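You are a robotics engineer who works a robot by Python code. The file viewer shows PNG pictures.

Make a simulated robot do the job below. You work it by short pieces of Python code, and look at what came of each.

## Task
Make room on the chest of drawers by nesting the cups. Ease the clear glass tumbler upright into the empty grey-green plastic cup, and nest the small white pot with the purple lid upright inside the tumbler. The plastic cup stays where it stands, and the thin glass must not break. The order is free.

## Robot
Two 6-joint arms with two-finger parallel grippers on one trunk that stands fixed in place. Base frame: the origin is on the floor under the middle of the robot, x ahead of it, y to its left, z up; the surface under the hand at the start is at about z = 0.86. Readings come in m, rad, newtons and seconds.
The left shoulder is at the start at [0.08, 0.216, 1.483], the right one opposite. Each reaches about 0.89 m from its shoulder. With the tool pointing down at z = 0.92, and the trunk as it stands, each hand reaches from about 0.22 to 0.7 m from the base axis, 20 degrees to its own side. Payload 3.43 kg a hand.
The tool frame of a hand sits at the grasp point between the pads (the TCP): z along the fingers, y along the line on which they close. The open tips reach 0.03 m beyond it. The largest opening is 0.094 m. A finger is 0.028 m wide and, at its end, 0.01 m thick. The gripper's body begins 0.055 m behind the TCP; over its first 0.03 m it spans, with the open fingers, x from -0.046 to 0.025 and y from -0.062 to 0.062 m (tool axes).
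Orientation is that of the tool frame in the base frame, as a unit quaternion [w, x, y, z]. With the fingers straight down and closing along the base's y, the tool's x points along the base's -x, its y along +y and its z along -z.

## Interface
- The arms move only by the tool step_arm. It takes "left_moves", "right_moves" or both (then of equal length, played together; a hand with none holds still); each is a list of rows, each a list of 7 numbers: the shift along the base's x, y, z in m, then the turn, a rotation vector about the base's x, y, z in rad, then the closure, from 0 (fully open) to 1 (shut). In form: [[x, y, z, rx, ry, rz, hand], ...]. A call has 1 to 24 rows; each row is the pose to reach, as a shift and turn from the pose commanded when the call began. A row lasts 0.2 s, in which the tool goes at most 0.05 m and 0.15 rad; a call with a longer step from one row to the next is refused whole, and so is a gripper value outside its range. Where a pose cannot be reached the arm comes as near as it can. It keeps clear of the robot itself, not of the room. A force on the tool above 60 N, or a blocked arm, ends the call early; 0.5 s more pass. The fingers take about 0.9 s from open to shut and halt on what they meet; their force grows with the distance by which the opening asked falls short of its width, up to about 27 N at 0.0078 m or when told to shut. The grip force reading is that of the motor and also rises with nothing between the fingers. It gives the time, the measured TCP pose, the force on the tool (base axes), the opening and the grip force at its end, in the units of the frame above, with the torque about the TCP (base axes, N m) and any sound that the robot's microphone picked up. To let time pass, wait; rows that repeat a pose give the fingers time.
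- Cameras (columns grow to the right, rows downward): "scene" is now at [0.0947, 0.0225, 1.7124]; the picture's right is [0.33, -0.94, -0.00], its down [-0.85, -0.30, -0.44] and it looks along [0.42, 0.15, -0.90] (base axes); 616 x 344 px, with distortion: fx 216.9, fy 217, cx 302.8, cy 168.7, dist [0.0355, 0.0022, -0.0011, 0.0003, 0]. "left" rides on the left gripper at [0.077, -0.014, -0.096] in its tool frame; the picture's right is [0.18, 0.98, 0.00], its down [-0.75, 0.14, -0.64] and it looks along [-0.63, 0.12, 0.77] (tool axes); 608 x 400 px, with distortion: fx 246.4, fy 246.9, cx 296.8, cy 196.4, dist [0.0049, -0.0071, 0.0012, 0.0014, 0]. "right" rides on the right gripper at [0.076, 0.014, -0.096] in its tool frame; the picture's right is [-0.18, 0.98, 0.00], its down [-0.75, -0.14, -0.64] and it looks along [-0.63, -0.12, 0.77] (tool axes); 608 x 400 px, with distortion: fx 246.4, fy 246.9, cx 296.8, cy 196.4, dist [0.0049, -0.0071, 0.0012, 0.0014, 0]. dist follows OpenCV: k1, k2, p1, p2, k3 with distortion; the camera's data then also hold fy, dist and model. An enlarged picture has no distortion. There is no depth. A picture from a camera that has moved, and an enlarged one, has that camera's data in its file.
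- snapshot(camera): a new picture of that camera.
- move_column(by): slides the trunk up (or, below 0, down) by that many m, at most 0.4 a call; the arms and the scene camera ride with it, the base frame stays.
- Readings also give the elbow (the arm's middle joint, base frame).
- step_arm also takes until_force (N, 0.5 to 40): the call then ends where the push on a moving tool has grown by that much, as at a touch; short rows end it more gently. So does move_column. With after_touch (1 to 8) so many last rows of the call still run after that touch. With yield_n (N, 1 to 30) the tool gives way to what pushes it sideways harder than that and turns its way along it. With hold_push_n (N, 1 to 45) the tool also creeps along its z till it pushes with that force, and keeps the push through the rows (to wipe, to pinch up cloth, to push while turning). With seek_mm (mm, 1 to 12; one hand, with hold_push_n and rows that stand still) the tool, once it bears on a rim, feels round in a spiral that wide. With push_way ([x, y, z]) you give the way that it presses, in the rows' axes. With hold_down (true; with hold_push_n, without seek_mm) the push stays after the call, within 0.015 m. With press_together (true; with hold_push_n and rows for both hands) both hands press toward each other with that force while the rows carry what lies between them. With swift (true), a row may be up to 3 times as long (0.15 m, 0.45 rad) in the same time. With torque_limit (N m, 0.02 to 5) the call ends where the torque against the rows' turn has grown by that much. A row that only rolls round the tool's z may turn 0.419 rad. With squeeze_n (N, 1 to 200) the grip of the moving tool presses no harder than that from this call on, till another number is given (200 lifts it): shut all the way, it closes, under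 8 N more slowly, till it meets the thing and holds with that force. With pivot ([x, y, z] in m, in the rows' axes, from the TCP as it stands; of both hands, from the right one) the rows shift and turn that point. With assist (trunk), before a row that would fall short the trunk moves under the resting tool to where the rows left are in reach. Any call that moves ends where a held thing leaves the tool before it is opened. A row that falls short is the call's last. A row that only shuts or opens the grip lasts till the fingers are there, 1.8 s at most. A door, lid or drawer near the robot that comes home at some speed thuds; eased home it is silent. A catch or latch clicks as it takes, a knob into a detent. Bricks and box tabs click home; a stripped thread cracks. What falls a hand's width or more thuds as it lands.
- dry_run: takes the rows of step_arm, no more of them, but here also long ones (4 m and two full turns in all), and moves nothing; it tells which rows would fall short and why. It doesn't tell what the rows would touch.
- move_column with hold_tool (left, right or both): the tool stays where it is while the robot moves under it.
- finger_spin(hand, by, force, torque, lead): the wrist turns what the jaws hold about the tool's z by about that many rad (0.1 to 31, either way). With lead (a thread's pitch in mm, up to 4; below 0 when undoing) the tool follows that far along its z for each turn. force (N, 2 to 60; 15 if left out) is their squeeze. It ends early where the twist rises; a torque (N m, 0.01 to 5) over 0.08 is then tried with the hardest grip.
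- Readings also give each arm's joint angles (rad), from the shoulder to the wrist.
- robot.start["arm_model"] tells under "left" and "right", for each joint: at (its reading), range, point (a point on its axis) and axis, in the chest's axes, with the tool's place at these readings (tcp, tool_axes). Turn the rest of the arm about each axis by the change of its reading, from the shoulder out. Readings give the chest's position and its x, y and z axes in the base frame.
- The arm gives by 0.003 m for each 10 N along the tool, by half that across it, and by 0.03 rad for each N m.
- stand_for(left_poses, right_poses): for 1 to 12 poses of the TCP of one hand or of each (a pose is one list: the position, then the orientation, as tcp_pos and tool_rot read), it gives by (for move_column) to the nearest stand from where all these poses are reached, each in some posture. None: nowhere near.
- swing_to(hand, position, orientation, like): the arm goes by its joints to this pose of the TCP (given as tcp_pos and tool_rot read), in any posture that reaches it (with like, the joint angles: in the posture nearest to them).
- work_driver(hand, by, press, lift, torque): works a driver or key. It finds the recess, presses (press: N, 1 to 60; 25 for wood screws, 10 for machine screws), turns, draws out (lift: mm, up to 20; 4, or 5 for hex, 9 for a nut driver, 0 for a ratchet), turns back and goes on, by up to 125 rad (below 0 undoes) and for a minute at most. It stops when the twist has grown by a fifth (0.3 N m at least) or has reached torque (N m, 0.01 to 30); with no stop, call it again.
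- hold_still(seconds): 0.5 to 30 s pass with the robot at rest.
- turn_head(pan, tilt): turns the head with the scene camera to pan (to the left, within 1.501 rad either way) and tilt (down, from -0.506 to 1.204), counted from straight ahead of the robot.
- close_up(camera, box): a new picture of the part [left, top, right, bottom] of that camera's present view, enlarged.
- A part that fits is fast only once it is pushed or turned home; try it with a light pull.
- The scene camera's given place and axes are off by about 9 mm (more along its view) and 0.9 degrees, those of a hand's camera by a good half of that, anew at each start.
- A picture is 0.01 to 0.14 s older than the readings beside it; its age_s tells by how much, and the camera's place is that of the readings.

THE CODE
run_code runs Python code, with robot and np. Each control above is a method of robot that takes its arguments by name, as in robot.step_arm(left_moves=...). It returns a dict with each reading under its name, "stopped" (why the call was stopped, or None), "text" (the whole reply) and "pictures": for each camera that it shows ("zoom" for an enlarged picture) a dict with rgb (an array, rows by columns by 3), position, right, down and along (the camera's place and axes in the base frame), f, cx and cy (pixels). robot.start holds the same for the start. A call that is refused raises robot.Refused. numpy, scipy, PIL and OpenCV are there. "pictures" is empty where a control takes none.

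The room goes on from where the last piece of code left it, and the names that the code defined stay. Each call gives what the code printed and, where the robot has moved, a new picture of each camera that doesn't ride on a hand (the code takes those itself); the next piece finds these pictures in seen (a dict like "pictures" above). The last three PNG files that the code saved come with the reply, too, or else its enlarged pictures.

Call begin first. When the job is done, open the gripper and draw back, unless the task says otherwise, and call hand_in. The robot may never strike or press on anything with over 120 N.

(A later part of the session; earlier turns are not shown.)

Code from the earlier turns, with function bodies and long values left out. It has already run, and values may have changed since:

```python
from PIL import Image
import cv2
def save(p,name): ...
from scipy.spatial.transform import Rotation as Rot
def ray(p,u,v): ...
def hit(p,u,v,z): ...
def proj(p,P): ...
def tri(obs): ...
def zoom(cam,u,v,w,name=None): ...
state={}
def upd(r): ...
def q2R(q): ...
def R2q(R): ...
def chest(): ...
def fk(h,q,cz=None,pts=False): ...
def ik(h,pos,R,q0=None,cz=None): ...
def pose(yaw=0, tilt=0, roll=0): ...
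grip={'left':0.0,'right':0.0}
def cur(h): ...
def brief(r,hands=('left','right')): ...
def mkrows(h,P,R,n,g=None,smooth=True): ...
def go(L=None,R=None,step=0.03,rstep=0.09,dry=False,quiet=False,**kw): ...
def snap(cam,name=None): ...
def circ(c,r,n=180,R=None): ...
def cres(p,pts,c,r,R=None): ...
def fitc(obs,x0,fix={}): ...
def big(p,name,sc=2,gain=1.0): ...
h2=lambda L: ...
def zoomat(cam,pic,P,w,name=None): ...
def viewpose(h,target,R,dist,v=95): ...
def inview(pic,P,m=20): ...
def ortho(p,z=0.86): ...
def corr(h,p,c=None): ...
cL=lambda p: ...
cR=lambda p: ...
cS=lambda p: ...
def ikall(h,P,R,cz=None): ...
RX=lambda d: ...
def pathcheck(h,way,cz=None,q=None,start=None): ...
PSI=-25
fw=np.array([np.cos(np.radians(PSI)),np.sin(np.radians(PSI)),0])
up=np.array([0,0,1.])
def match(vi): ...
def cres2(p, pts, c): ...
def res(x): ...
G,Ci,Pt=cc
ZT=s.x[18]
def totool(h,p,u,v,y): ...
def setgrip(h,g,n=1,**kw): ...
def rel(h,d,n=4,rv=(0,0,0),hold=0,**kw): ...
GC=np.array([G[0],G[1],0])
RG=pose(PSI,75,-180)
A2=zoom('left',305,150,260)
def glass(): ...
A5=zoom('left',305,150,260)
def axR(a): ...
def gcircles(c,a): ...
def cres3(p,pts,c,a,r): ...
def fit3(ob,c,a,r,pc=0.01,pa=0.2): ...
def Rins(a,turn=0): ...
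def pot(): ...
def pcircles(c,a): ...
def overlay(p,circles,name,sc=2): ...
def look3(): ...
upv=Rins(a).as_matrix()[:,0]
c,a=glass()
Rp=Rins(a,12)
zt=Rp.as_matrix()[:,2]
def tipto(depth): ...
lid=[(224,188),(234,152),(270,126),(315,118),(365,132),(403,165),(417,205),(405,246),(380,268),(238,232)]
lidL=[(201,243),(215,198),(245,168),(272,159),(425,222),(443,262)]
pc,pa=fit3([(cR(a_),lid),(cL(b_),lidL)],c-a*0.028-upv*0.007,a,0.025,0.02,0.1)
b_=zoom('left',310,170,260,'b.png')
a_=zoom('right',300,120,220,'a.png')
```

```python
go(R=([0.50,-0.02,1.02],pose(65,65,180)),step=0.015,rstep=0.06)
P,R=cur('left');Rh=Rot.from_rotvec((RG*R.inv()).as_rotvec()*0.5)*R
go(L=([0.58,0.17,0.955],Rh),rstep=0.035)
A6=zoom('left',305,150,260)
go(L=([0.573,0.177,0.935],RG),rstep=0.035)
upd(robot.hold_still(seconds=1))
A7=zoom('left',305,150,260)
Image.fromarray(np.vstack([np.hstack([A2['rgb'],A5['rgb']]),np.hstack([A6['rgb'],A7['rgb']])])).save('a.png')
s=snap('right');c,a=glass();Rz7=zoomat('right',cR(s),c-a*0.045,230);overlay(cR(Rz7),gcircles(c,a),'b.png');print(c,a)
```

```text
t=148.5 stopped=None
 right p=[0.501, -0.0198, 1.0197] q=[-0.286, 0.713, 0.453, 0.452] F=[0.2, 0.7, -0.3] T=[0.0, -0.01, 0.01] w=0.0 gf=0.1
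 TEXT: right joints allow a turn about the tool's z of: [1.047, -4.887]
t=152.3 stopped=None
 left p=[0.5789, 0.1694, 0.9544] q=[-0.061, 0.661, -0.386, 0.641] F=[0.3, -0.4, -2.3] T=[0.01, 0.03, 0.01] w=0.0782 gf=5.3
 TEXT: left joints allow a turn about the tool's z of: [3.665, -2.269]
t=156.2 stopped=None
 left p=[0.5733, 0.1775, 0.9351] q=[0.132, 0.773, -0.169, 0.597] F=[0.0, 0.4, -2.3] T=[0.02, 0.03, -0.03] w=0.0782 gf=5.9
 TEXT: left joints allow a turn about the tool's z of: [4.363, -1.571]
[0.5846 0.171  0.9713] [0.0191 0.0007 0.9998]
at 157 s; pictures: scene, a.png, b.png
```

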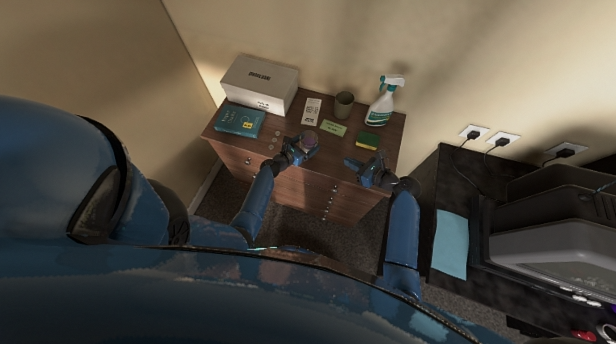

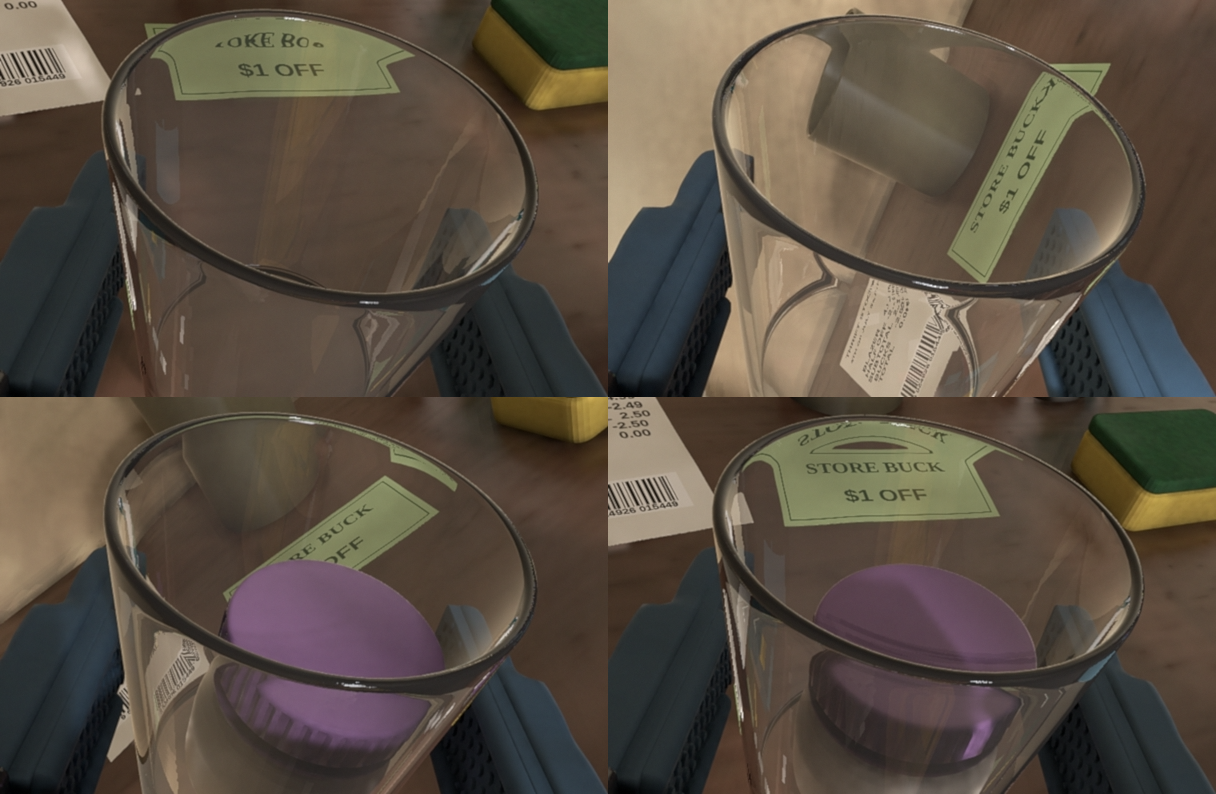

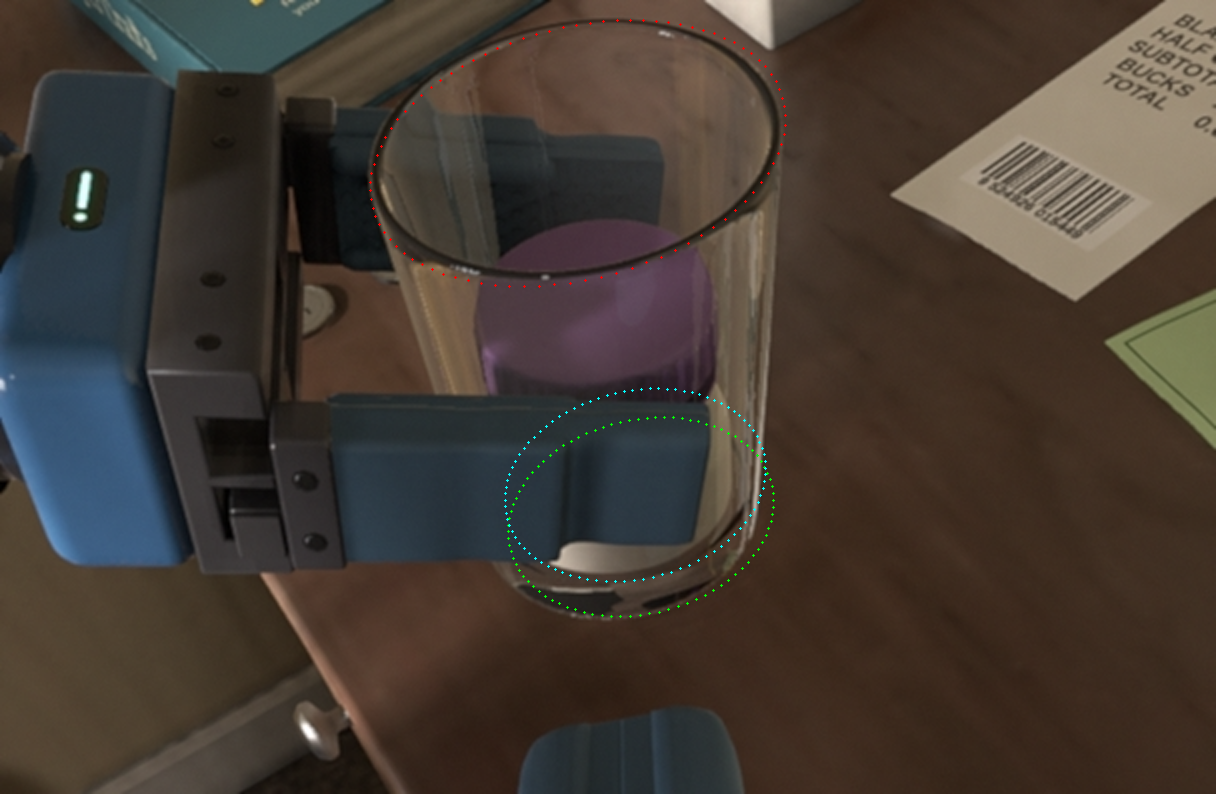

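```python
rel('left',[0,0,-0.014],8,until_force=2)
if not state.get('stopped'):
    r=rel('left',[0,0,-0.010],16,until_force=2)
r=upd(robot.hold_still(seconds=1));brief(r,('left',))
```

```text
t=159.2 stopped=None
 left p=[0.5742, 0.1774, 0.922] q=[0.132, 0.773, -0.17, 0.596] F=[-0.6, -0.5, -3.1] T=[0.0, 0.04, 0.02] w=0.0782 gf=5.1
 TEXT: left joints allow a turn about the tool's z of: [4.189, -1.571]
t=162.0 stopped=stopped in row 11 (left hand): the force on the tool changed by as much as was asked; the commanded pose now lies on the row's line, as far along as the tool got
 left p=[0.573, 0.1783, 0.9156] q=[0.132, 0.773, -0.17, 0.596] F=[0.5, -0.1, -2.2] T=[-0.02, 0.02, -0.04] w=0.0782 gf=5.7
 TEXT: left joints allow a turn about the tool's z of: [4.189, -1.745] | stopped in row 11 (left hand): the force on the tool changed by as much as was asked; the commanded pose now lies on the row's line, as far along as the tool got
t=163.0 stopped=None
 left p=[0.573, 0.1783, 0.9157] q=[0.132, 0.773, -0.17, 0.596] F=[-0.6, -0.3, -3.4] T=[0.06, 0.01, 0.01] w=0.0782 gf=5.8
at 163 s; pictures: scene
```

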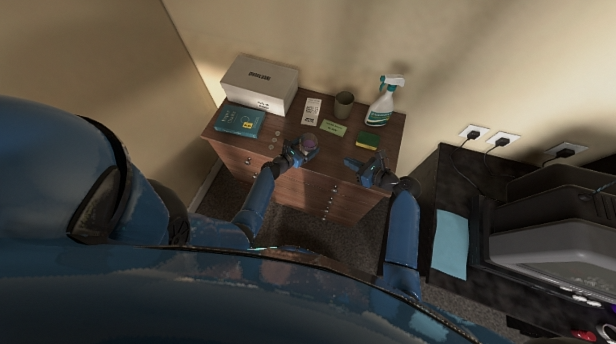

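```python
rel('left',[0,0,-0.0015],3,hold=3)
if state['left_contact_force'][2]<-1.2: rel('left',[0,0,-0.001],2,hold=3)
setgrip('left',0.10,n=1)
setgrip('left',0.0,n=1)
upd(robot.hold_still(seconds=1))
A8=zoom('left',305,150,260);Rz8=zoomat('right',cR(s),c-a*0.06,230)
overlay(cL(A8),[G],'a.png');overlay(cR(Rz8),[G,[G[0],G[1],ZT,0.034]],'b.png')
```

```text
t=164.2 stopped=None
 left p=[0.5732, 0.1771, 0.9149] q=[0.132, 0.773, -0.17, 0.597] F=[-0.9, 1.0, -0.8] T=[0.0, -0.07, 0.04] w=0.0782 gf=5.8
 TEXT: left joints allow a turn about the tool's z of: [4.189, -1.745]
t=165.0 stopped=None
 left p=[0.5736, 0.177, 0.9148] q=[0.132, 0.775, -0.168, 0.595] F=[-1.2, -0.2, 0.2] T=[-0.02, 0.0, 0.01] w=0.0842 gf=0.0
 TEXT: left joints allow a turn about the tool's z of: [4.189, -1.745]
t=165.6 stopped=None
 left p=[0.5742, 0.1778, 0.9144] q=[0.132, 0.775, -0.168, 0.595] F=[0.0, -0.6, 0.3] T=[0.02, -0.03, -0.03] w=0.0943 gf=0.1
 TEXT: left joints allow a turn about the tool's z of: [4.189, -1.745]
at 167 s; pictures: scene, a.png, b.png
```

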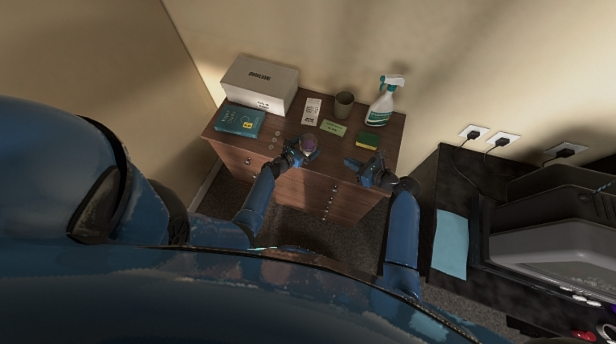

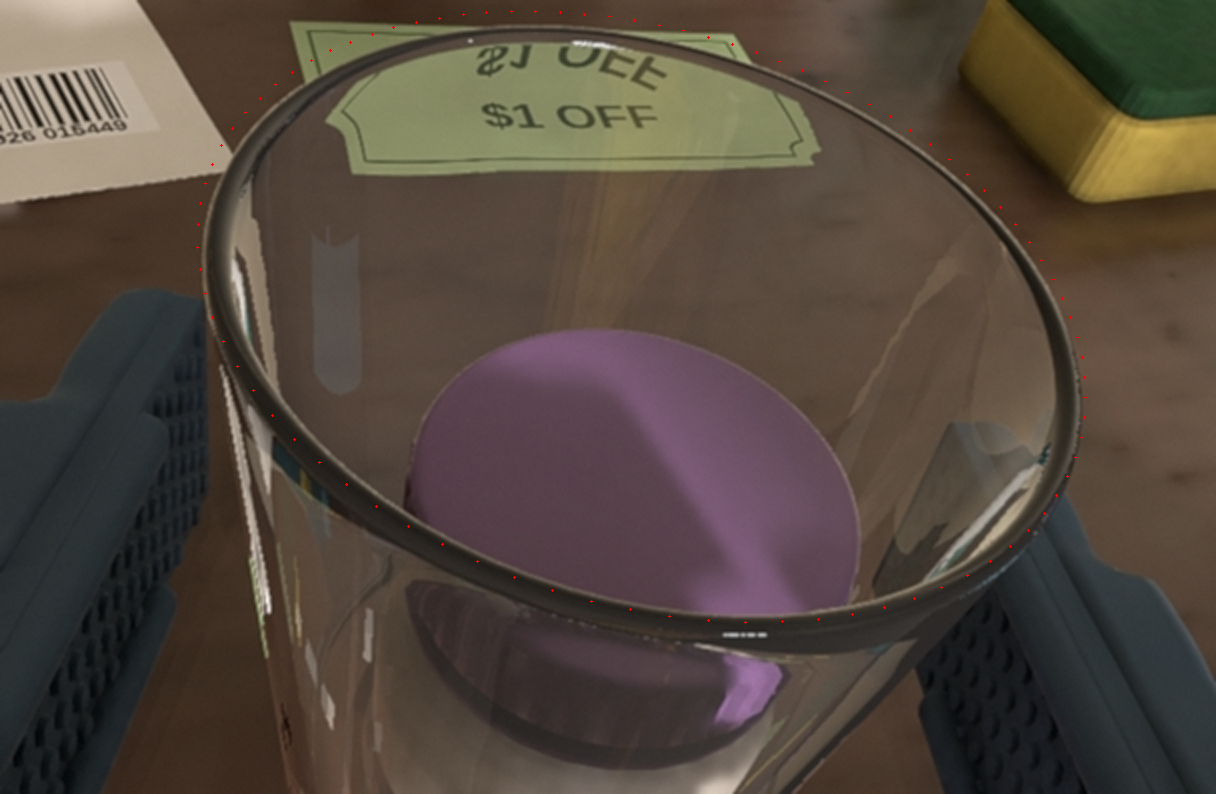

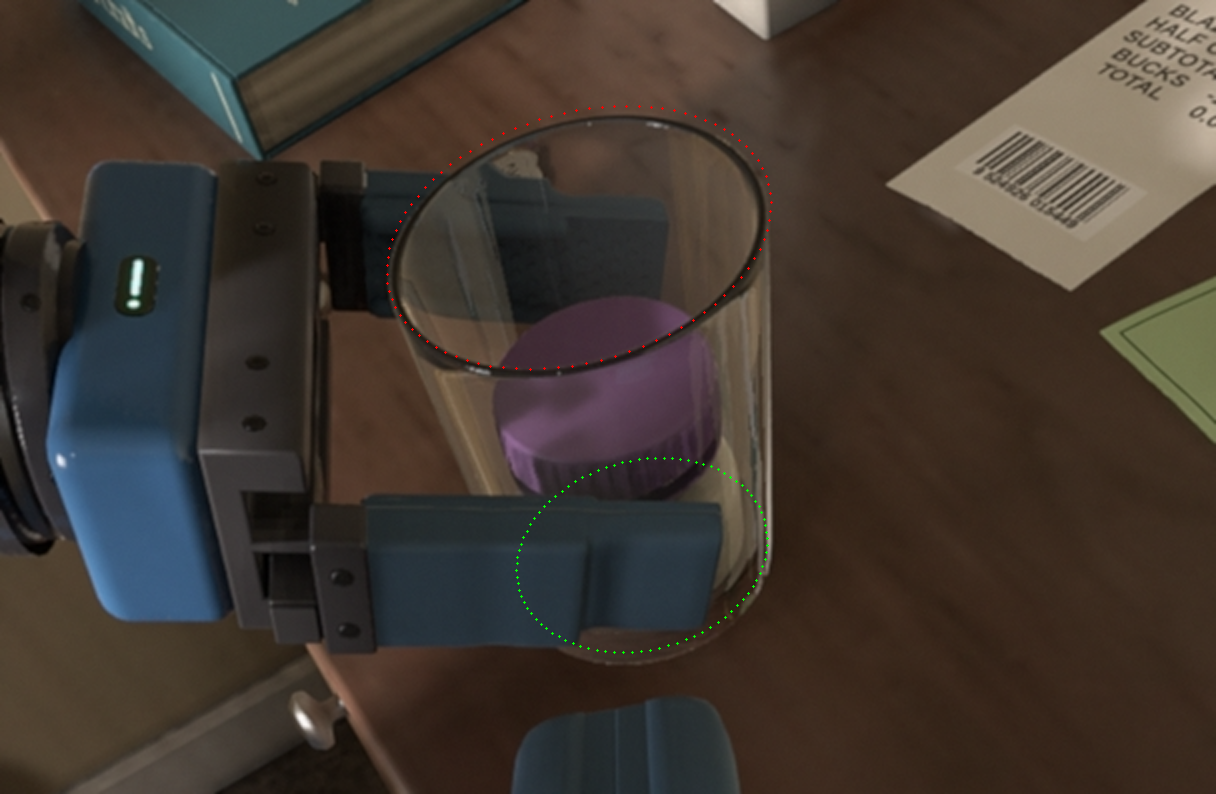

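```python
rimA8=h2([(204,255),(222,170),(275,100),(360,52),(450,30),(540,26),(640,37),(750,66),(870,118),(975,192),(1050,285),(1082,395),(1062,490),(1000,565),(900,625),(790,643),(660,634),(540,600),(430,555),(320,480),(235,370)])
rimR8=h2([(391,285),(410,220),(460,170),(540,128),(630,114),(710,130),(755,165),(770,215),(745,280),(680,335),(600,368),(520,378),(450,366),(405,330)])
G2,e=fitc([(cL(A8),rimA8),(cR(Rz8),rimR8)],G);print(G,G2,e)
RH=pose(PSI,90,-180)
CU=np.array([Ci[0],Ci[1],0])
for cz in (1.32,1.29,1.26):
    print('cz',cz)
    q0,e=ik('left',GC-0.013*fw+up*0.955,RH,[0.14,-0.1,0,1.8,1.1,-0.6,2.0],cz);print(q0,e)
    pathcheck('left',[(GC-0.013*fw+up*0.98,RH),([0.72,0.14,1.075],RH),(CU-0.013*fw+up*1.075,RH),(CU-0.013*fw+up*0.97,RH),(CU-0.10*fw+up*1.02,RH)],cz,q0,(GC-0.013*fw+up*0.955,RH))
```

```text
[0.5829 0.1738 0.9517 0.0403] [0.5825 0.1735 0.9502 0.0405] 1.2109236010761204
cz 1.32
[ 0.1654 -0.1279  0.      1.8116  1.4078 -0.6111  1.7689] 5.8233956698499655e-09
[0.571 0.179 0.98 ] q [ 0.17 -0.13  0.    1.89  1.3  -0.63  1.9 ] maxstep 0.01 err 0.0000 elbow [0.07 0.21 0.96] wrist [0.39 0.27 0.98]
[0.72  0.14  1.075] q [ 0.03  0.32  0.    1.65  0.91 -0.6   2.32] maxstep 0.05 err 0.0000 elbow [0.23 0.22 0.99] wrist [0.53 0.23 1.08]
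[0.844 0.092 1.075] q [-0.06  0.69  0.    1.03  1.21 -0.4   1.96] maxstep 0.07 err 0.0000 elbow [0.34 0.2  1.07] wrist [0.66 0.18 1.08]
[0.844 0.092 0.97 ] q [-0.06  0.79  0.    0.5   2.18 -0.46  0.91] maxstep 0.11 err 0.0000 elbow [0.36 0.2  1.09] wrist [0.66 0.18 0.97]
[0.765 0.129 1.02 ] q [ 0.    0.42  0.    1.32  1.23 -0.47  1.95] maxstep 0.15 err 0.0000 elbow [0.26 0.22 1.  ] wrist [0.58 0.22 1.02]
cz 1.29
[ 0.1654 -0.1243  0.      1.9021  1.2797 -0.6323  1.9264] 1.6265218486825036e-13
[0.571 0.179 0.98 ] q [ 0.17 -0.12  0.    1.97  1.18 -0.66  2.05] maxstep 0.01 err 0.0000 elbow [0.07 0.21 0.93] wrist [0.39 0.27 0.98]
[0.72  0.14  1.075] q [ 0.03  0.34  0.    1.71  0.82 -0.65  2.43] maxstep 0.05 err 0.0000 elbow [0.24 0.22 0.96] wrist [0.53 0.23 1.08]
[0.844 0.092 1.075] q [-0.06  0.7   0.    1.1   1.04 -0.44  2.15] maxstep 0.07 err 0.0000 elbow [0.34 0.2  1.04] wrist [0.66 0.18 1.08]
[0.844 0.092 0.97 ] q [-0.06  0.73  0.    0.73  1.86 -0.39  1.26] maxstep 0.09 err 0.0000 elbow [0.35 0.2  1.04] wrist [0.66 0.18 0.97]
[0.765 0.129 1.02 ] q [ 0.    0.42  0.    1.4   1.07 -0.5   2.13] maxstep 0.12 err 0.0000 elbow [0.26 0.22 0.98] wrist [0.58 0.22 1.02]
cz 1.26
[ 0.1654 -0.1128  0.      1.9856  1.1617 -0.6649  2.0742] 6.141250166251993e-14
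[0.571 0.179 0.98 ] q [ 0.17 -0.1   0.    2.05  1.07 -0.7   2.19] maxstep 0.01 err 0.0000 elbow [0.08 0.22 0.9 ] wrist [0.39 0.27 0.98]
[0.72  0.14  1.075] q [ 0.03  0.37  0.    1.76  0.75 -0.71  2.53] maxstep 0.04 err 0.0000 elbow [0.25 0.22 0.94] wrist [0.53 0.23 1.08]
[0.844 0.092 1.075] q [-0.06  0.72  0.    1.17  0.9  -0.48  2.3 ] maxstep 0.06 err 0.0000 elbow [0.35 0.2  1.01] wrist [0.66 0.18 1.08]
[0.844 0.092 0.97 ] q [-0.06  0.7   0.    0.87  1.57 -0.37  1.57] maxstep 0.08 err 0.0000 elbow [0.34 0.2  1.01] wrist [0.66 0.18 0.97]
[0.765 0.129 1.02 ] q [ 0.    0.44  0.    1.47  0.95 -0.55  2.27] maxstep 0.10 err 0.0000 elbow [0.27 0.22 0.95] wrist [0.58 0.22 1.02]
at 167 s; pictures: none, as the robot has not moved
```

```python
G=G2.copy();GC=np.array([G[0],G[1],0])
go(L=(GC-0.10*fw+up*0.94,RG),step=0.01,quiet=True)
go(L=(GC-0.10*fw+up*0.99,RH),step=0.015,rstep=0.06)
for cz in (1.4,1.29):
    for h in ('left','right'):
        P,R=cur(h);q,e=ik(h,P,R,None,cz);print(h,cz,q,round(e,4),fk(h,q,cz,True)[2][3])
print(state['chest position'])
```

```text
t=171.1 stopped=None
 left p=[0.4912, 0.215, 0.9906] q=[0.154, 0.691, -0.155, 0.689] F=[0.5, -0.5, -0.1] T=[0.01, -0.01, 0.0] w=0.0943 gf=0.0
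 TEXT: left joints allow a turn about the tool's z of: [4.189, -1.745]
left 1.4 [ 0.3645 -0.3011  0.      1.825   1.6112 -0.806   1.5083] 0.0 [0.011 0.19  1.043]
right 1.4 [-0.082  -0.0126  0.      1.9195  0.9572 -1.2805  2.1168] 0.0 [ 0.1108 -0.2128  1.0374]
left 1.29 [ 0.3644 -0.2978  0.      2.1684  1.2901 -0.8483  1.9779] 0.0 [0.0121 0.1904 0.9328]
right 1.29 [-0.082   0.1077  0.      2.1518  0.9039 -1.4926  2.404 ] 0.0 [ 0.1539 -0.2093  0.934 ]
[-0.0012, 0.0001, 1.4814]
at 171 s; pictures: scene
```

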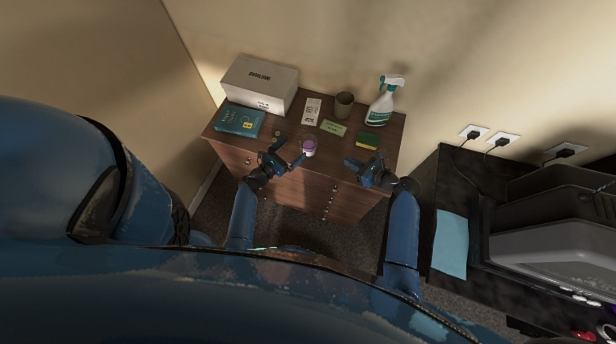

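```python
r=upd(robot.move_column(by=-0.09,hold_tool='both'));brief(r);print(r['chest position'])
if not r['stopped'] and state['left_tcp_pos'][2]>0.975 and state['right_tcp_pos'][2]>1.0:
    r=upd(robot.move_column(by=-0.10,hold_tool='both'));brief(r);print(r['chest position'],r['left_joint angles'],r['right_joint angles'])
```

```text
t=173.1 stopped=None
 left p=[0.4914, 0.2151, 0.9911] q=[0.153, 0.692, -0.156, 0.688] F=[-1.0, -0.4, -0.7] T=[-0.03, 0.02, 0.0] w=0.0943 gf=0.0
 right p=[0.501, -0.0196, 1.0202] q=[-0.285, 0.713, 0.453, 0.453] F=[-0.4, 0.7, 0.2] T=[0.04, -0.01, -0.01] w=0.0 gf=0.1
[-0.0, 0.0002, 1.3948]
t=175.1 stopped=None
 left p=[0.4916, 0.2151, 0.9909] q=[0.154, 0.691, -0.156, 0.689] F=[0.3, 0.3, 0.1] T=[0.05, -0.01, 0.0] w=0.0943 gf=0.0
 right p=[0.5013, -0.0197, 1.0201] q=[-0.285, 0.713, 0.453, 0.453] F=[0.4, 0.5, 0.4] T=[-0.03, 0.0, 0.01] w=0.0 gf=0.0
[-0.0005, -0.0011, 1.2954] [0.368, -0.3, 0.0, 2.154, 1.306, -0.848, 1.955] [-0.082, 0.094, 0.0, 2.154, 0.906, -1.487, 2.393]
at 175 s; pictures: scene
```

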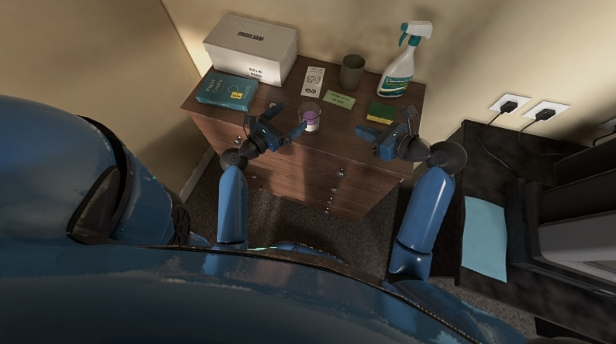

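```python
setgrip('right',0.0,n=1)
wr=[([0.53,-0.05,1.02],pose(55,55,90)),([0.55,-0.03,0.985],pose(60,45,0))]
pathcheck('right',wr)
for P,R in wr:
    r=go(R=(P,R),step=0.015,rstep=0.1,quiet=True)
brief(r,('right',))
ZG=0.9525
go(L=(GC-0.085*fw+up*ZG,RH),step=0.01,quiet=True)
go(L=(GC-0.085*fw+up*ZG,RH),step=0.01)
s=snap('left');overlay(cL(s),[G,[G[0],G[1],ZT,0.033]],'a.png')
P,R=cur('left');print(R.inv().apply(G[:3]-P))
sR=snap('right','b.png')
```

```text
t=176.5 stopped=None
 right p=[0.5009, -0.0199, 1.0202] q=[-0.286, 0.713, 0.454, 0.451] F=[0.0, -0.1, -0.4] T=[-0.01, 0.0, 0.0] w=0.0935 gf=0.1
 TEXT: right joints allow a turn about the tool's z of: [0.524, -5.411]
[ 0.53 -0.05  1.02] q [-0.08  0.18  0.    2.15  0.68 -1.59  0.98] maxstep 0.12 err 0.0000 elbow [ 0.18 -0.21  0.95] wrist [ 0.43 -0.19  1.14]
[ 0.55  -0.03   0.985] q [-0.15  0.28  0.    1.98  0.59 -1.68 -0.65] maxstep 0.14 err 0.0000 elbow [ 0.21 -0.2   0.96] wrist [ 0.48 -0.16  1.13]
t=183.8 stopped=None
 right p=[0.5523, -0.0295, 0.9848] q=[0.33, -0.462, 0.801, 0.192] F=[0.2, 0.1, -0.8] T=[0.01, -0.02, -0.01] w=0.0935 gf=0.1
 TEXT: right joints allow a turn about the tool's z of: [3.491, -2.269]
t=185.4 stopped=None
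 left p=[0.5061, 0.2082, 0.9521] q=[0.157, 0.689, -0.152, 0.691] F=[-0.1, -0.9, -0.5] T=[-0.01, -0.01, -0.03] w=0.0943 gf=0.0
 TEXT: left joints allow a turn about the tool's z of: [4.712, -1.222]
[-0.0022 -0.0012  0.0839]
at 185 s; pictures: scene, a.png, b.png
```

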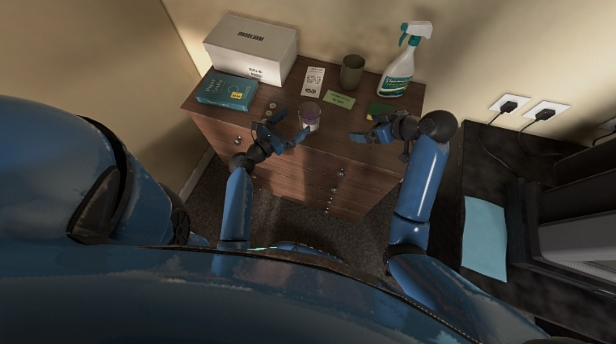

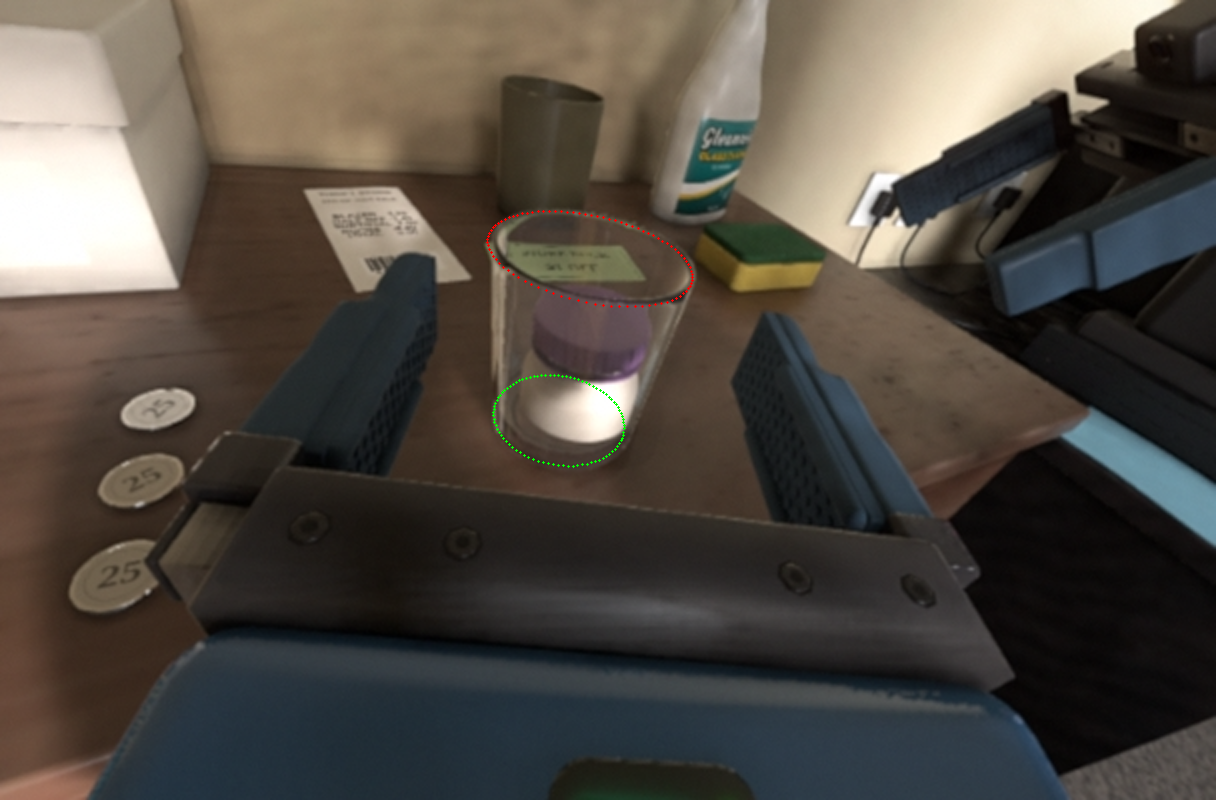

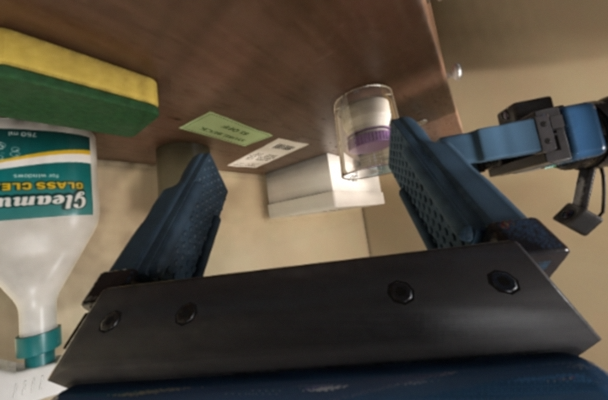

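```python
go(R=([0.53,-0.03,0.985],pose(72,45,0)),step=0.01,rstep=0.06,quiet=True)
go(L=(GC-0.013*fw+up*ZG,RH),step=0.005,until_force=3)
P,R=cur('left');print(R.inv().apply(G[:3]-P))
sR=snap('right')
def flip(p,name,sc=2,gain=1.2):
    Image.fromarray(np.clip(cv2.resize(p['rgb'][::-1,::-1],None,fx=sc,fy=sc,interpolation=cv2.INTER_CUBIC)*gain,0,255).astype(np.uint8)).save(name)
Rz9=zoomat('right',cR(sR),G[:3]-[0,0,0.03],180);flip(Rz9,'b.png')
A9=zoom('left',300,240,300,'a.png')
```

```text
t=190.6 stopped=None
 left p=[0.5695, 0.1789, 0.9524] q=[0.152, 0.691, -0.152, 0.691] F=[0.0, 0.5, 0.3] T=[0.03, 0.01, -0.01] w=0.0943 gf=0.0
 TEXT: left joints allow a turn about the tool's z of: [4.887, -1.047]
[-0.0022 -0.0005  0.0141]
at 191 s; pictures: scene, b.png, a.png
```

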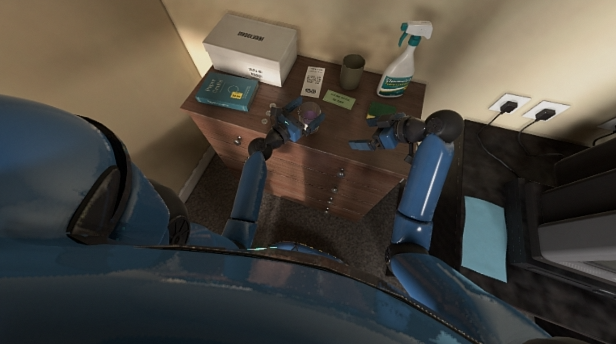

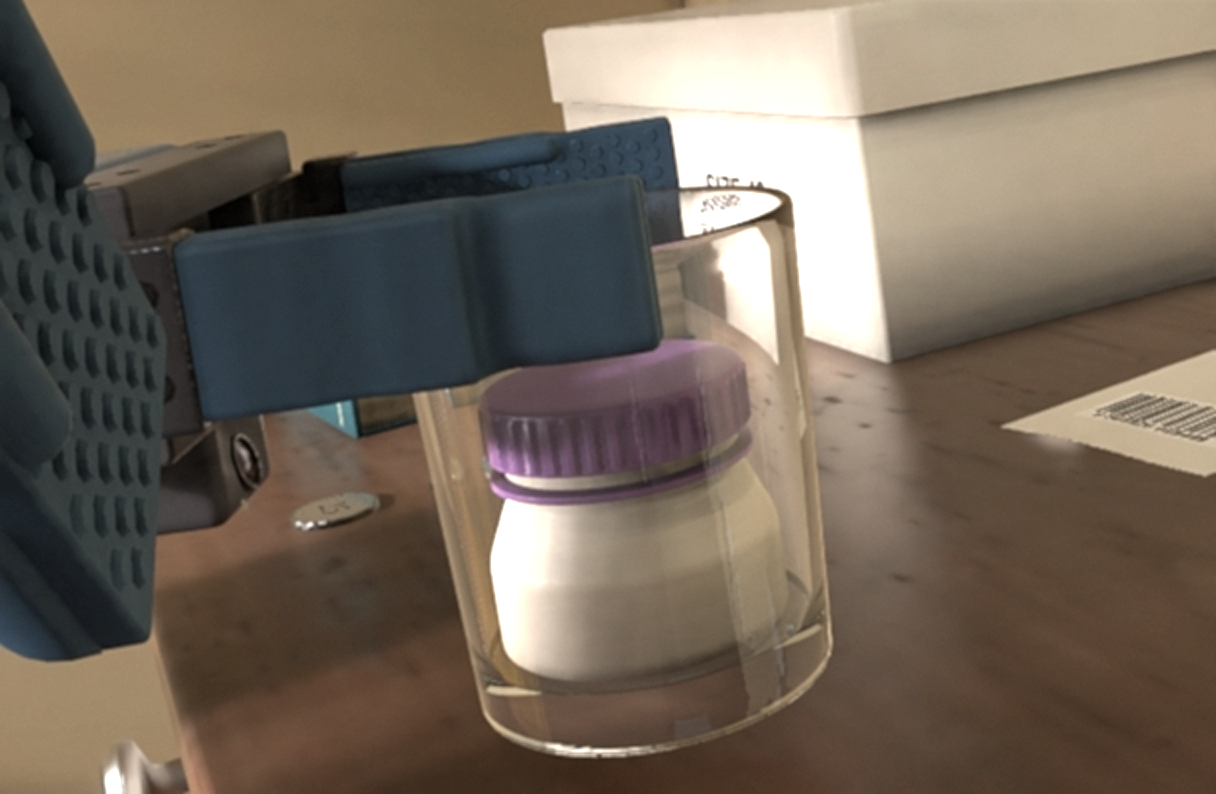

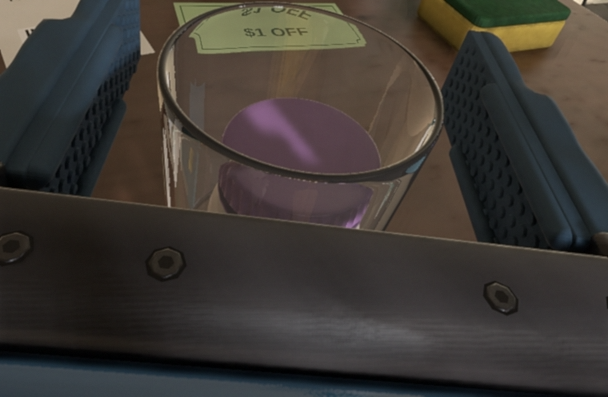

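```python
setgrip('left',1.0,squeeze_n=5)
setgrip('left',1.0,n=3)
Pg2,Rg2=cur('left')
B1=zoom('left',300,230,260);Rb1=zoomat('right',cR(sR),G[:3]-[0,0,0.03],180)
rel('left',[0,0,0.004],4)
r=upd(robot.hold_still(seconds=1));B2=zoom('left',300,230,260)
r=upd(robot.hold_still(seconds=10));brief(r,('left',))
B3=zoom('left',300,230,260);Rb3=zoomat('right',cR(sR),G[:3]-[0,0,0.03],180)
Image.fromarray(np.vstack([np.hstack([B1['rgb'],B3['rgb']]),np.hstack([Rb1['rgb'][::-1,::-1],Rb3['rgb'][::-1,::-1]])])).save('a.png')
def shift(p,q,box):
    l,t,r_,b=box;g=lambda x:cv2.cvtColor(x['rgb'],cv2.COLOR_RGB2GRAY).astype(np.float32)
    T=g(p)[t:b,l:r_];M=cv2.matchTemplate(g(q),T,cv2.TM_CCOEFF_NORMED);_,mx,_,(j,i)=cv2.minMaxLoc(M)
    di=0.5*(M[i-1,j]-M[i+1,j])/(M[i-1,j]-2*M[i,j]+M[i+1,j]);dj=0.5*(M[i,j-1]-M[i,j+1])/(M[i,j-1]-2*M[i,j]+M[i,j+1])
    return np.round([j+dj-l,i+di-t,mx],2)
for q in (B2,B3): print(shift(B1,q,(220,130,400,230)))
```

```text
t=193.0 stopped=None
 left p=[0.5692, 0.1785, 0.9525] q=[0.151, 0.689, -0.152, 0.692] F=[0.1, -0.2, 0.8] T=[-0.01, 0.0, -0.01] w=0.0799 gf=5.7
 TEXT: left joints allow a turn about the tool's z of: [4.887, -1.047]
t=193.7 stopped=None
 left p=[0.5692, 0.1785, 0.9525] q=[0.151, 0.689, -0.152, 0.692] F=[-0.2, 0.2, 1.4] T=[-0.05, 0.0, -0.03] w=0.0799 gf=5.1
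 TEXT: left joints allow a turn about the tool's z of: [4.887, -1.047]
t=194.8 stopped=None
 left p=[0.5705, 0.1789, 0.9546] q=[0.152, 0.689, -0.154, 0.692] F=[0.0, 0.6, -3.0] T=[0.03, 0.03, 0.0] w=0.0799 gf=5.7
 TEXT: left joints allow a turn about the tool's z of: [4.887, -1.047]
t=205.8 stopped=None
 left p=[0.5706, 0.1789, 0.9546] q=[0.152, 0.69, -0.153, 0.691] F=[-0.5, 0.4, -3.2] T=[0.04, 0.05, 0.0] w=0.0799 gf=5.7
[-0.2   0.08  0.98]
[-0.19  0.09  0.98]
at 206 s; pictures: scene, a.png
```

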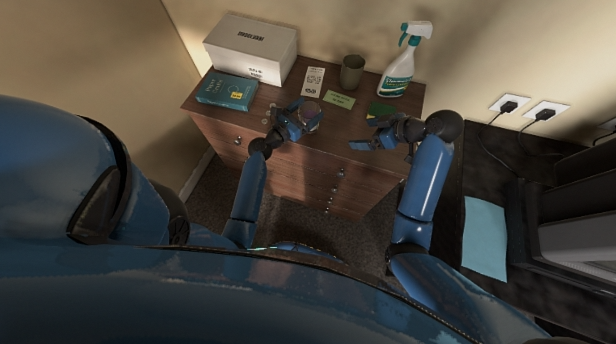

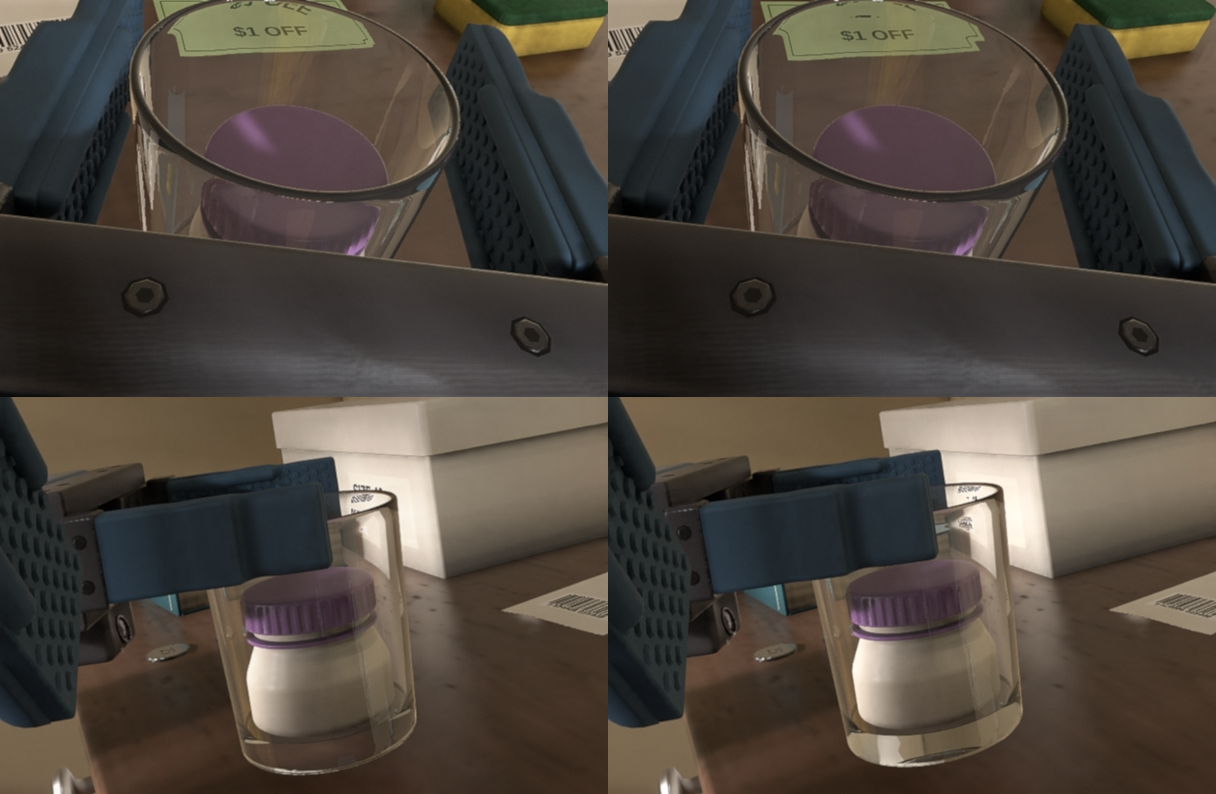

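```python
for sq in (4,3,2.5,2,1.7,1.4,1.2,1.0):
    r=upd(robot.step_arm(left_moves=[[0,0,0,0,0,0,1.0]]*4,squeeze_n=sq))
    q=zoom('left',300,230,260);sh=shift(B1,q,(220,130,400,230))
    print(sq,r['time_s'],r['left_grip_force'],r['left_grip_width'],r['left_contact_force'],sh,r['stopped'])
    if abs(sh[1])>2 or r['stopped']:break
Image.fromarray(np.hstack([B1['rgb'],q['rgb']])).save('a.png')
```

```text
4 206.7 4.9 0.0799 [0.5, 0.8, -2.6] [-0.2   0.09  0.98] None
3 207.6 2.2 0.0797 [-0.3, -0.1, -3.4] [-0.22  0.08  0.98] None
2.5 208.5 2.6 0.0797 [0.0, -0.2, -2.8] [-0.22  0.08  0.98] None
2 209.4 3.1 0.0797 [0.3, -0.1, -3.6] [-0.22  0.08  0.98] None
1.7 210.3 3.4 0.0797 [0.0, -0.3, -3.3] [-0.22  0.09  0.98] None
1.4 211.2 2.7 0.0797 [0.3, 0.8, -3.2] [-0.22  0.09  0.98] None
1.2 212.1 3.3 0.0797 [-0.3, 0.1, -2.7] [-0.22  0.09  0.98] None
1.0 213.0 3.3 0.0797 [0.0, -0.5, -2.8] [-0.23  0.09  0.98] None
at 213 s; pictures: scene, a.png
```

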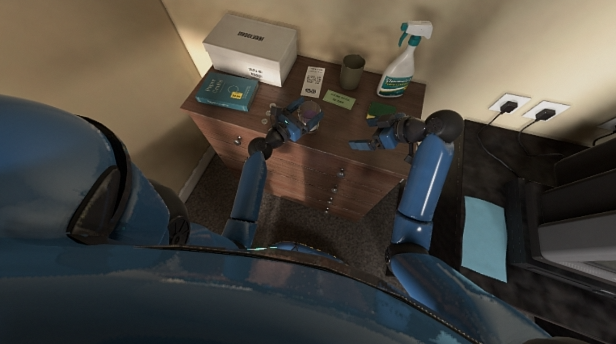

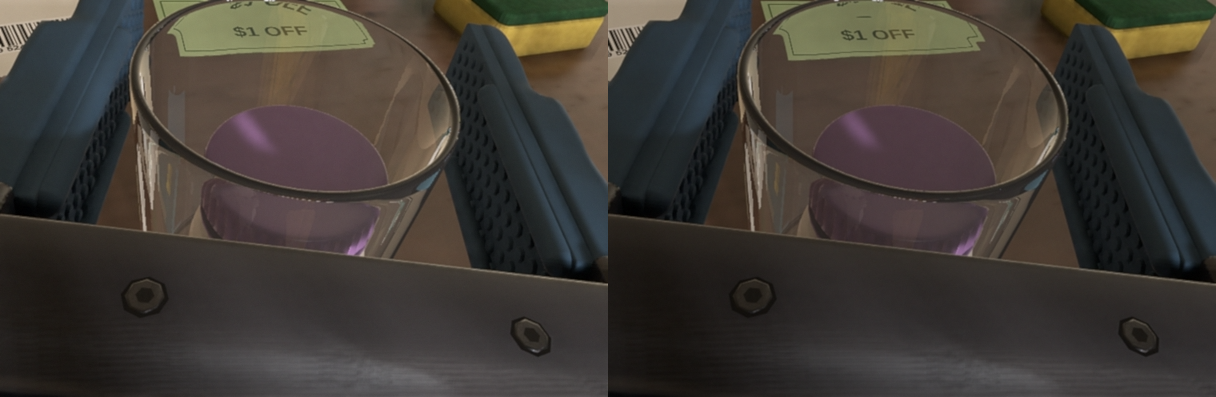

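```python
cl=lambda w:float(1-w/0.094)
r=upd(robot.step_arm(left_moves=[[0,0,0,0,0,0,1.0]]*2,squeeze_n=5))
ws=list(np.linspace(0.070,0.0788,16))+[0.0788]*4
r=upd(robot.step_arm(left_moves=[[0,0,0,0,0,0,cl(w)] for w in ws]));grip['left']=cl(0.0788);brief(r,('left',))
q=zoom('left',300,230,260);print(shift(B1,q,(220,130,400,230)))
for i in range(3):
    r=upd(robot.hold_still(seconds=0.5));print(r['left_grip_force'],r['left_grip_width'],r['left_contact_force'])
Image.fromarray(np.hstack([B1['rgb'],q['rgb']])).save('a.png')
```

```text
t=217.7 stopped=None
 left p=[0.571, 0.179, 0.9545] q=[0.152, 0.69, -0.153, 0.691] F=[0.1, 0.6, -3.4] T=[-0.01, 0.06, 0.01] w=0.0797 gf=3.0
 TEXT: left joints allow a turn about the tool's z of: [4.887, -1.047]
[-0.24  0.1   0.98]
3.1 0.0797 [0.2, -0.7, -2.2]
2.9 0.0797 [0.7, -0.2, -3.5]
2.6 0.0797 [0.2, -0.2, -3.2]
at 219 s; pictures: scene, a.png
```

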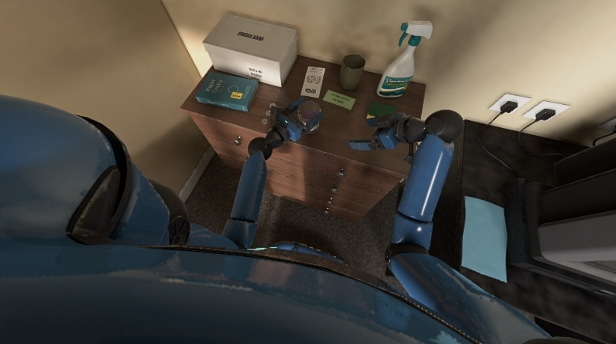

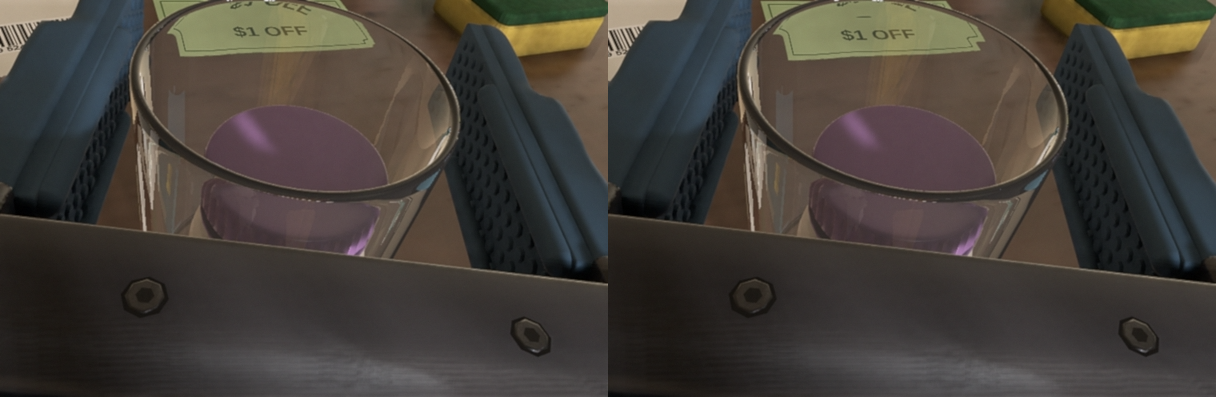

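```python
w0=0.0788
for w1 in (0.0790,0.0792,0.0793,0.0794,0.0795,0.0796,0.0798):
    ws=list(np.linspace(w0,w1,3)[1:])+[w1]*3
    r=upd(robot.step_arm(left_moves=[[0,0,0,0,0,0,cl(w)] for w in ws]));grip['left']=cl(w1);w0=w1
    q=zoom('left',300,230,260);sh=shift(B1,q,(220,130,400,230))
    print(w1,r['time_s'],r['left_grip_force'],r['left_grip_width'],r['left_contact_force'],sh,r['stopped'])
    if abs(sh[1])>2 or r['stopped']:break
print(r['text'])
Image.fromarray(np.hstack([B1['rgb'],q['rgb']])).save('a.png')
```

```text
0.079 220.3 3.4 0.0797 [0.2, 0.0, -2.7] [-0.25  0.1   0.98] None
0.0792 221.4 3.0 0.0797 [0.1, -0.3, -3.4] [-0.25  0.1   0.98] None
0.0793 222.5 3.2 0.0797 [0.1, 0.4, -2.5] [-0.25  0.1   0.98] None
0.0794 223.6 2.8 0.0797 [-0.7, 0.0, -2.8] [-0.26  0.1   0.98] None
0.0795 224.7 2.9 0.0797 [-0.7, 0.1, -2.1] [-0.25  0.11  0.98] None
0.0796 225.8 2.4 0.0797 [0.0, 0.4, -2.4] [-0.25  0.11  0.98] None
0.0798 228.4 0.1 0.0842 [-0.3, 0.6, 0.3] [-7.6  15.13  0.78] None
time_s: 228.4
left_tcp_pos: [0.5699, 0.1806, 0.9559]
left_tool_rot: [0.152, 0.691, -0.153, 0.69]
left_contact_force: [-0.3, 0.6, 0.3]
left_mean force: [0.05, 0.01, -0.91]
left_torque: [-0.02, -0.02, 0.03]
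left_grip_width: 0.0842
left_grip_force: 0.1
left_joint angles: [0.166, -0.133, 0.0, 1.897, 1.293, -0.628, 1.906]
left_elbow: [0.0704, 0.2162, 0.9288]
right_tcp_pos: [0.5294, -0.029, 0.9848]
right_tool_rot: [0.31, -0.542, 0.748, 0.225]
right_contact_force: [0.4, 0.4, -1.1]
right_mean force: [-0.04, 0.04, 0.15]
right_torque: [-0.01, -0.01, 0.02]
right_grip_width: 0.0935
right_grip_force: 0.1
right_joint angles: [-0.12, 0.286, 0.0, 1.97, 0.716, -1.787, -0.803]
right_elbow: [0.215, -0.1978, 0.9551]
left joints allow a turn about the tool's z of: [4.887, -1.047]
trunk travel left (down, up): [-0.624, 0.216]
chest position: [-0.0003, -0.0011, 1.2954]
chest axes: [[1.0, 0.0, -0.0002], [0.0, 1.0, 0.0], [0.0002, 0.0, 1.0]]
head pan, tilt: [0.337, 1.112]
at 228 s; pictures: scene, a.png
```

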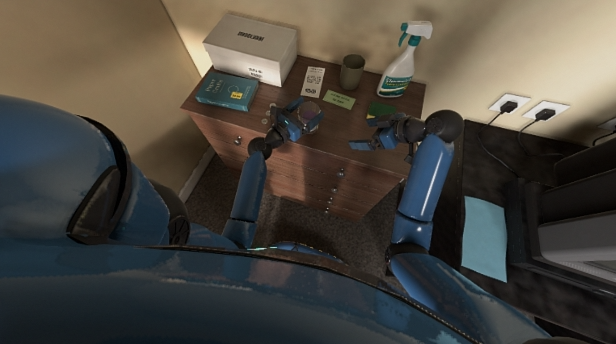

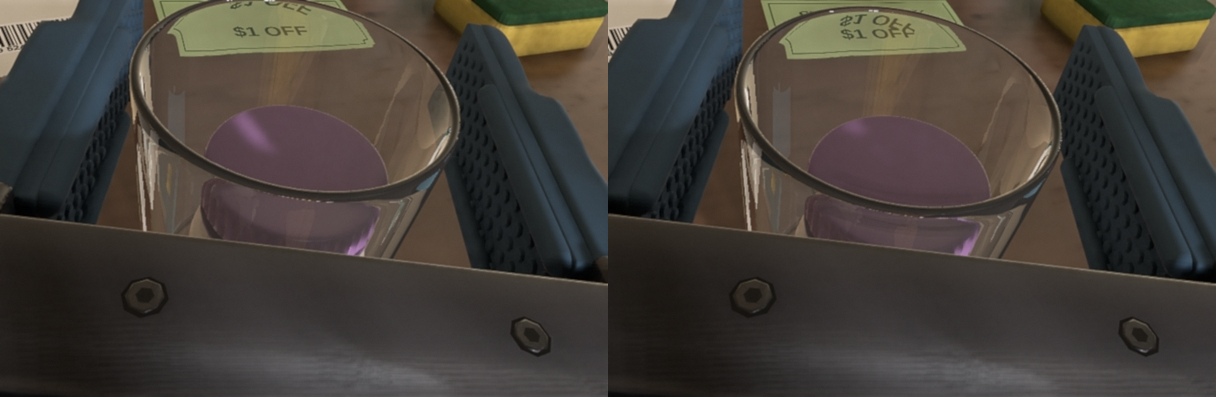

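```python
setgrip('left',0.0,n=1)
go(L=(GC-0.014*fw+up*0.9565,RH),step=0.002)
setgrip('left',1.0,squeeze_n=6)
setgrip('left',1.0,n=3)
Pg2,Rg2=cur('left')
B1=zoom('left',300,230,260);Rb1=zoomat('right',cR(sR),G[:3]-[0,0,0.03],180)
flip(Rb1,'b.png');big(B1,'a.png',2,1.3)
```

```text
t=229.2 stopped=None
 left p=[0.5693, 0.1799, 0.9564] q=[0.152, 0.691, -0.153, 0.69] F=[0.8, 0.9, -0.1] T=[0.0, 0.02, -0.02] w=0.0939 gf=0.0
 TEXT: left joints allow a turn about the tool's z of: [4.887, -1.047]
t=229.5 stopped=None
 left p=[0.5693, 0.1799, 0.9564] q=[0.152, 0.691, -0.153, 0.69] F=[-0.3, -0.2, 0.0] T=[0.0, -0.02, 0.03] w=0.0939 gf=0.1
 TEXT: left joints allow a turn about the tool's z of: [4.887, -1.047]
t=231.1 stopped=None
 left p=[0.5714, 0.1794, 0.9554] q=[0.151, 0.689, -0.154, 0.692] F=[0.8, 1.4, 0.2] T=[0.02, -0.01, -0.01] w=0.0801 gf=7.9
 TEXT: left joints allow a turn about the tool's z of: [4.887, -1.047]
t=231.8 stopped=None
 left p=[0.5714, 0.1794, 0.9554] q=[0.151, 0.689, -0.153, 0.692] F=[0.4, 0.3, 0.8] T=[0.01, 0.01, 0.0] w=0.0801 gf=7.8
 TEXT: left joints allow a turn about the tool's z of: [4.887, -1.047]
at 232 s; pictures: scene, b.png, a.png
```

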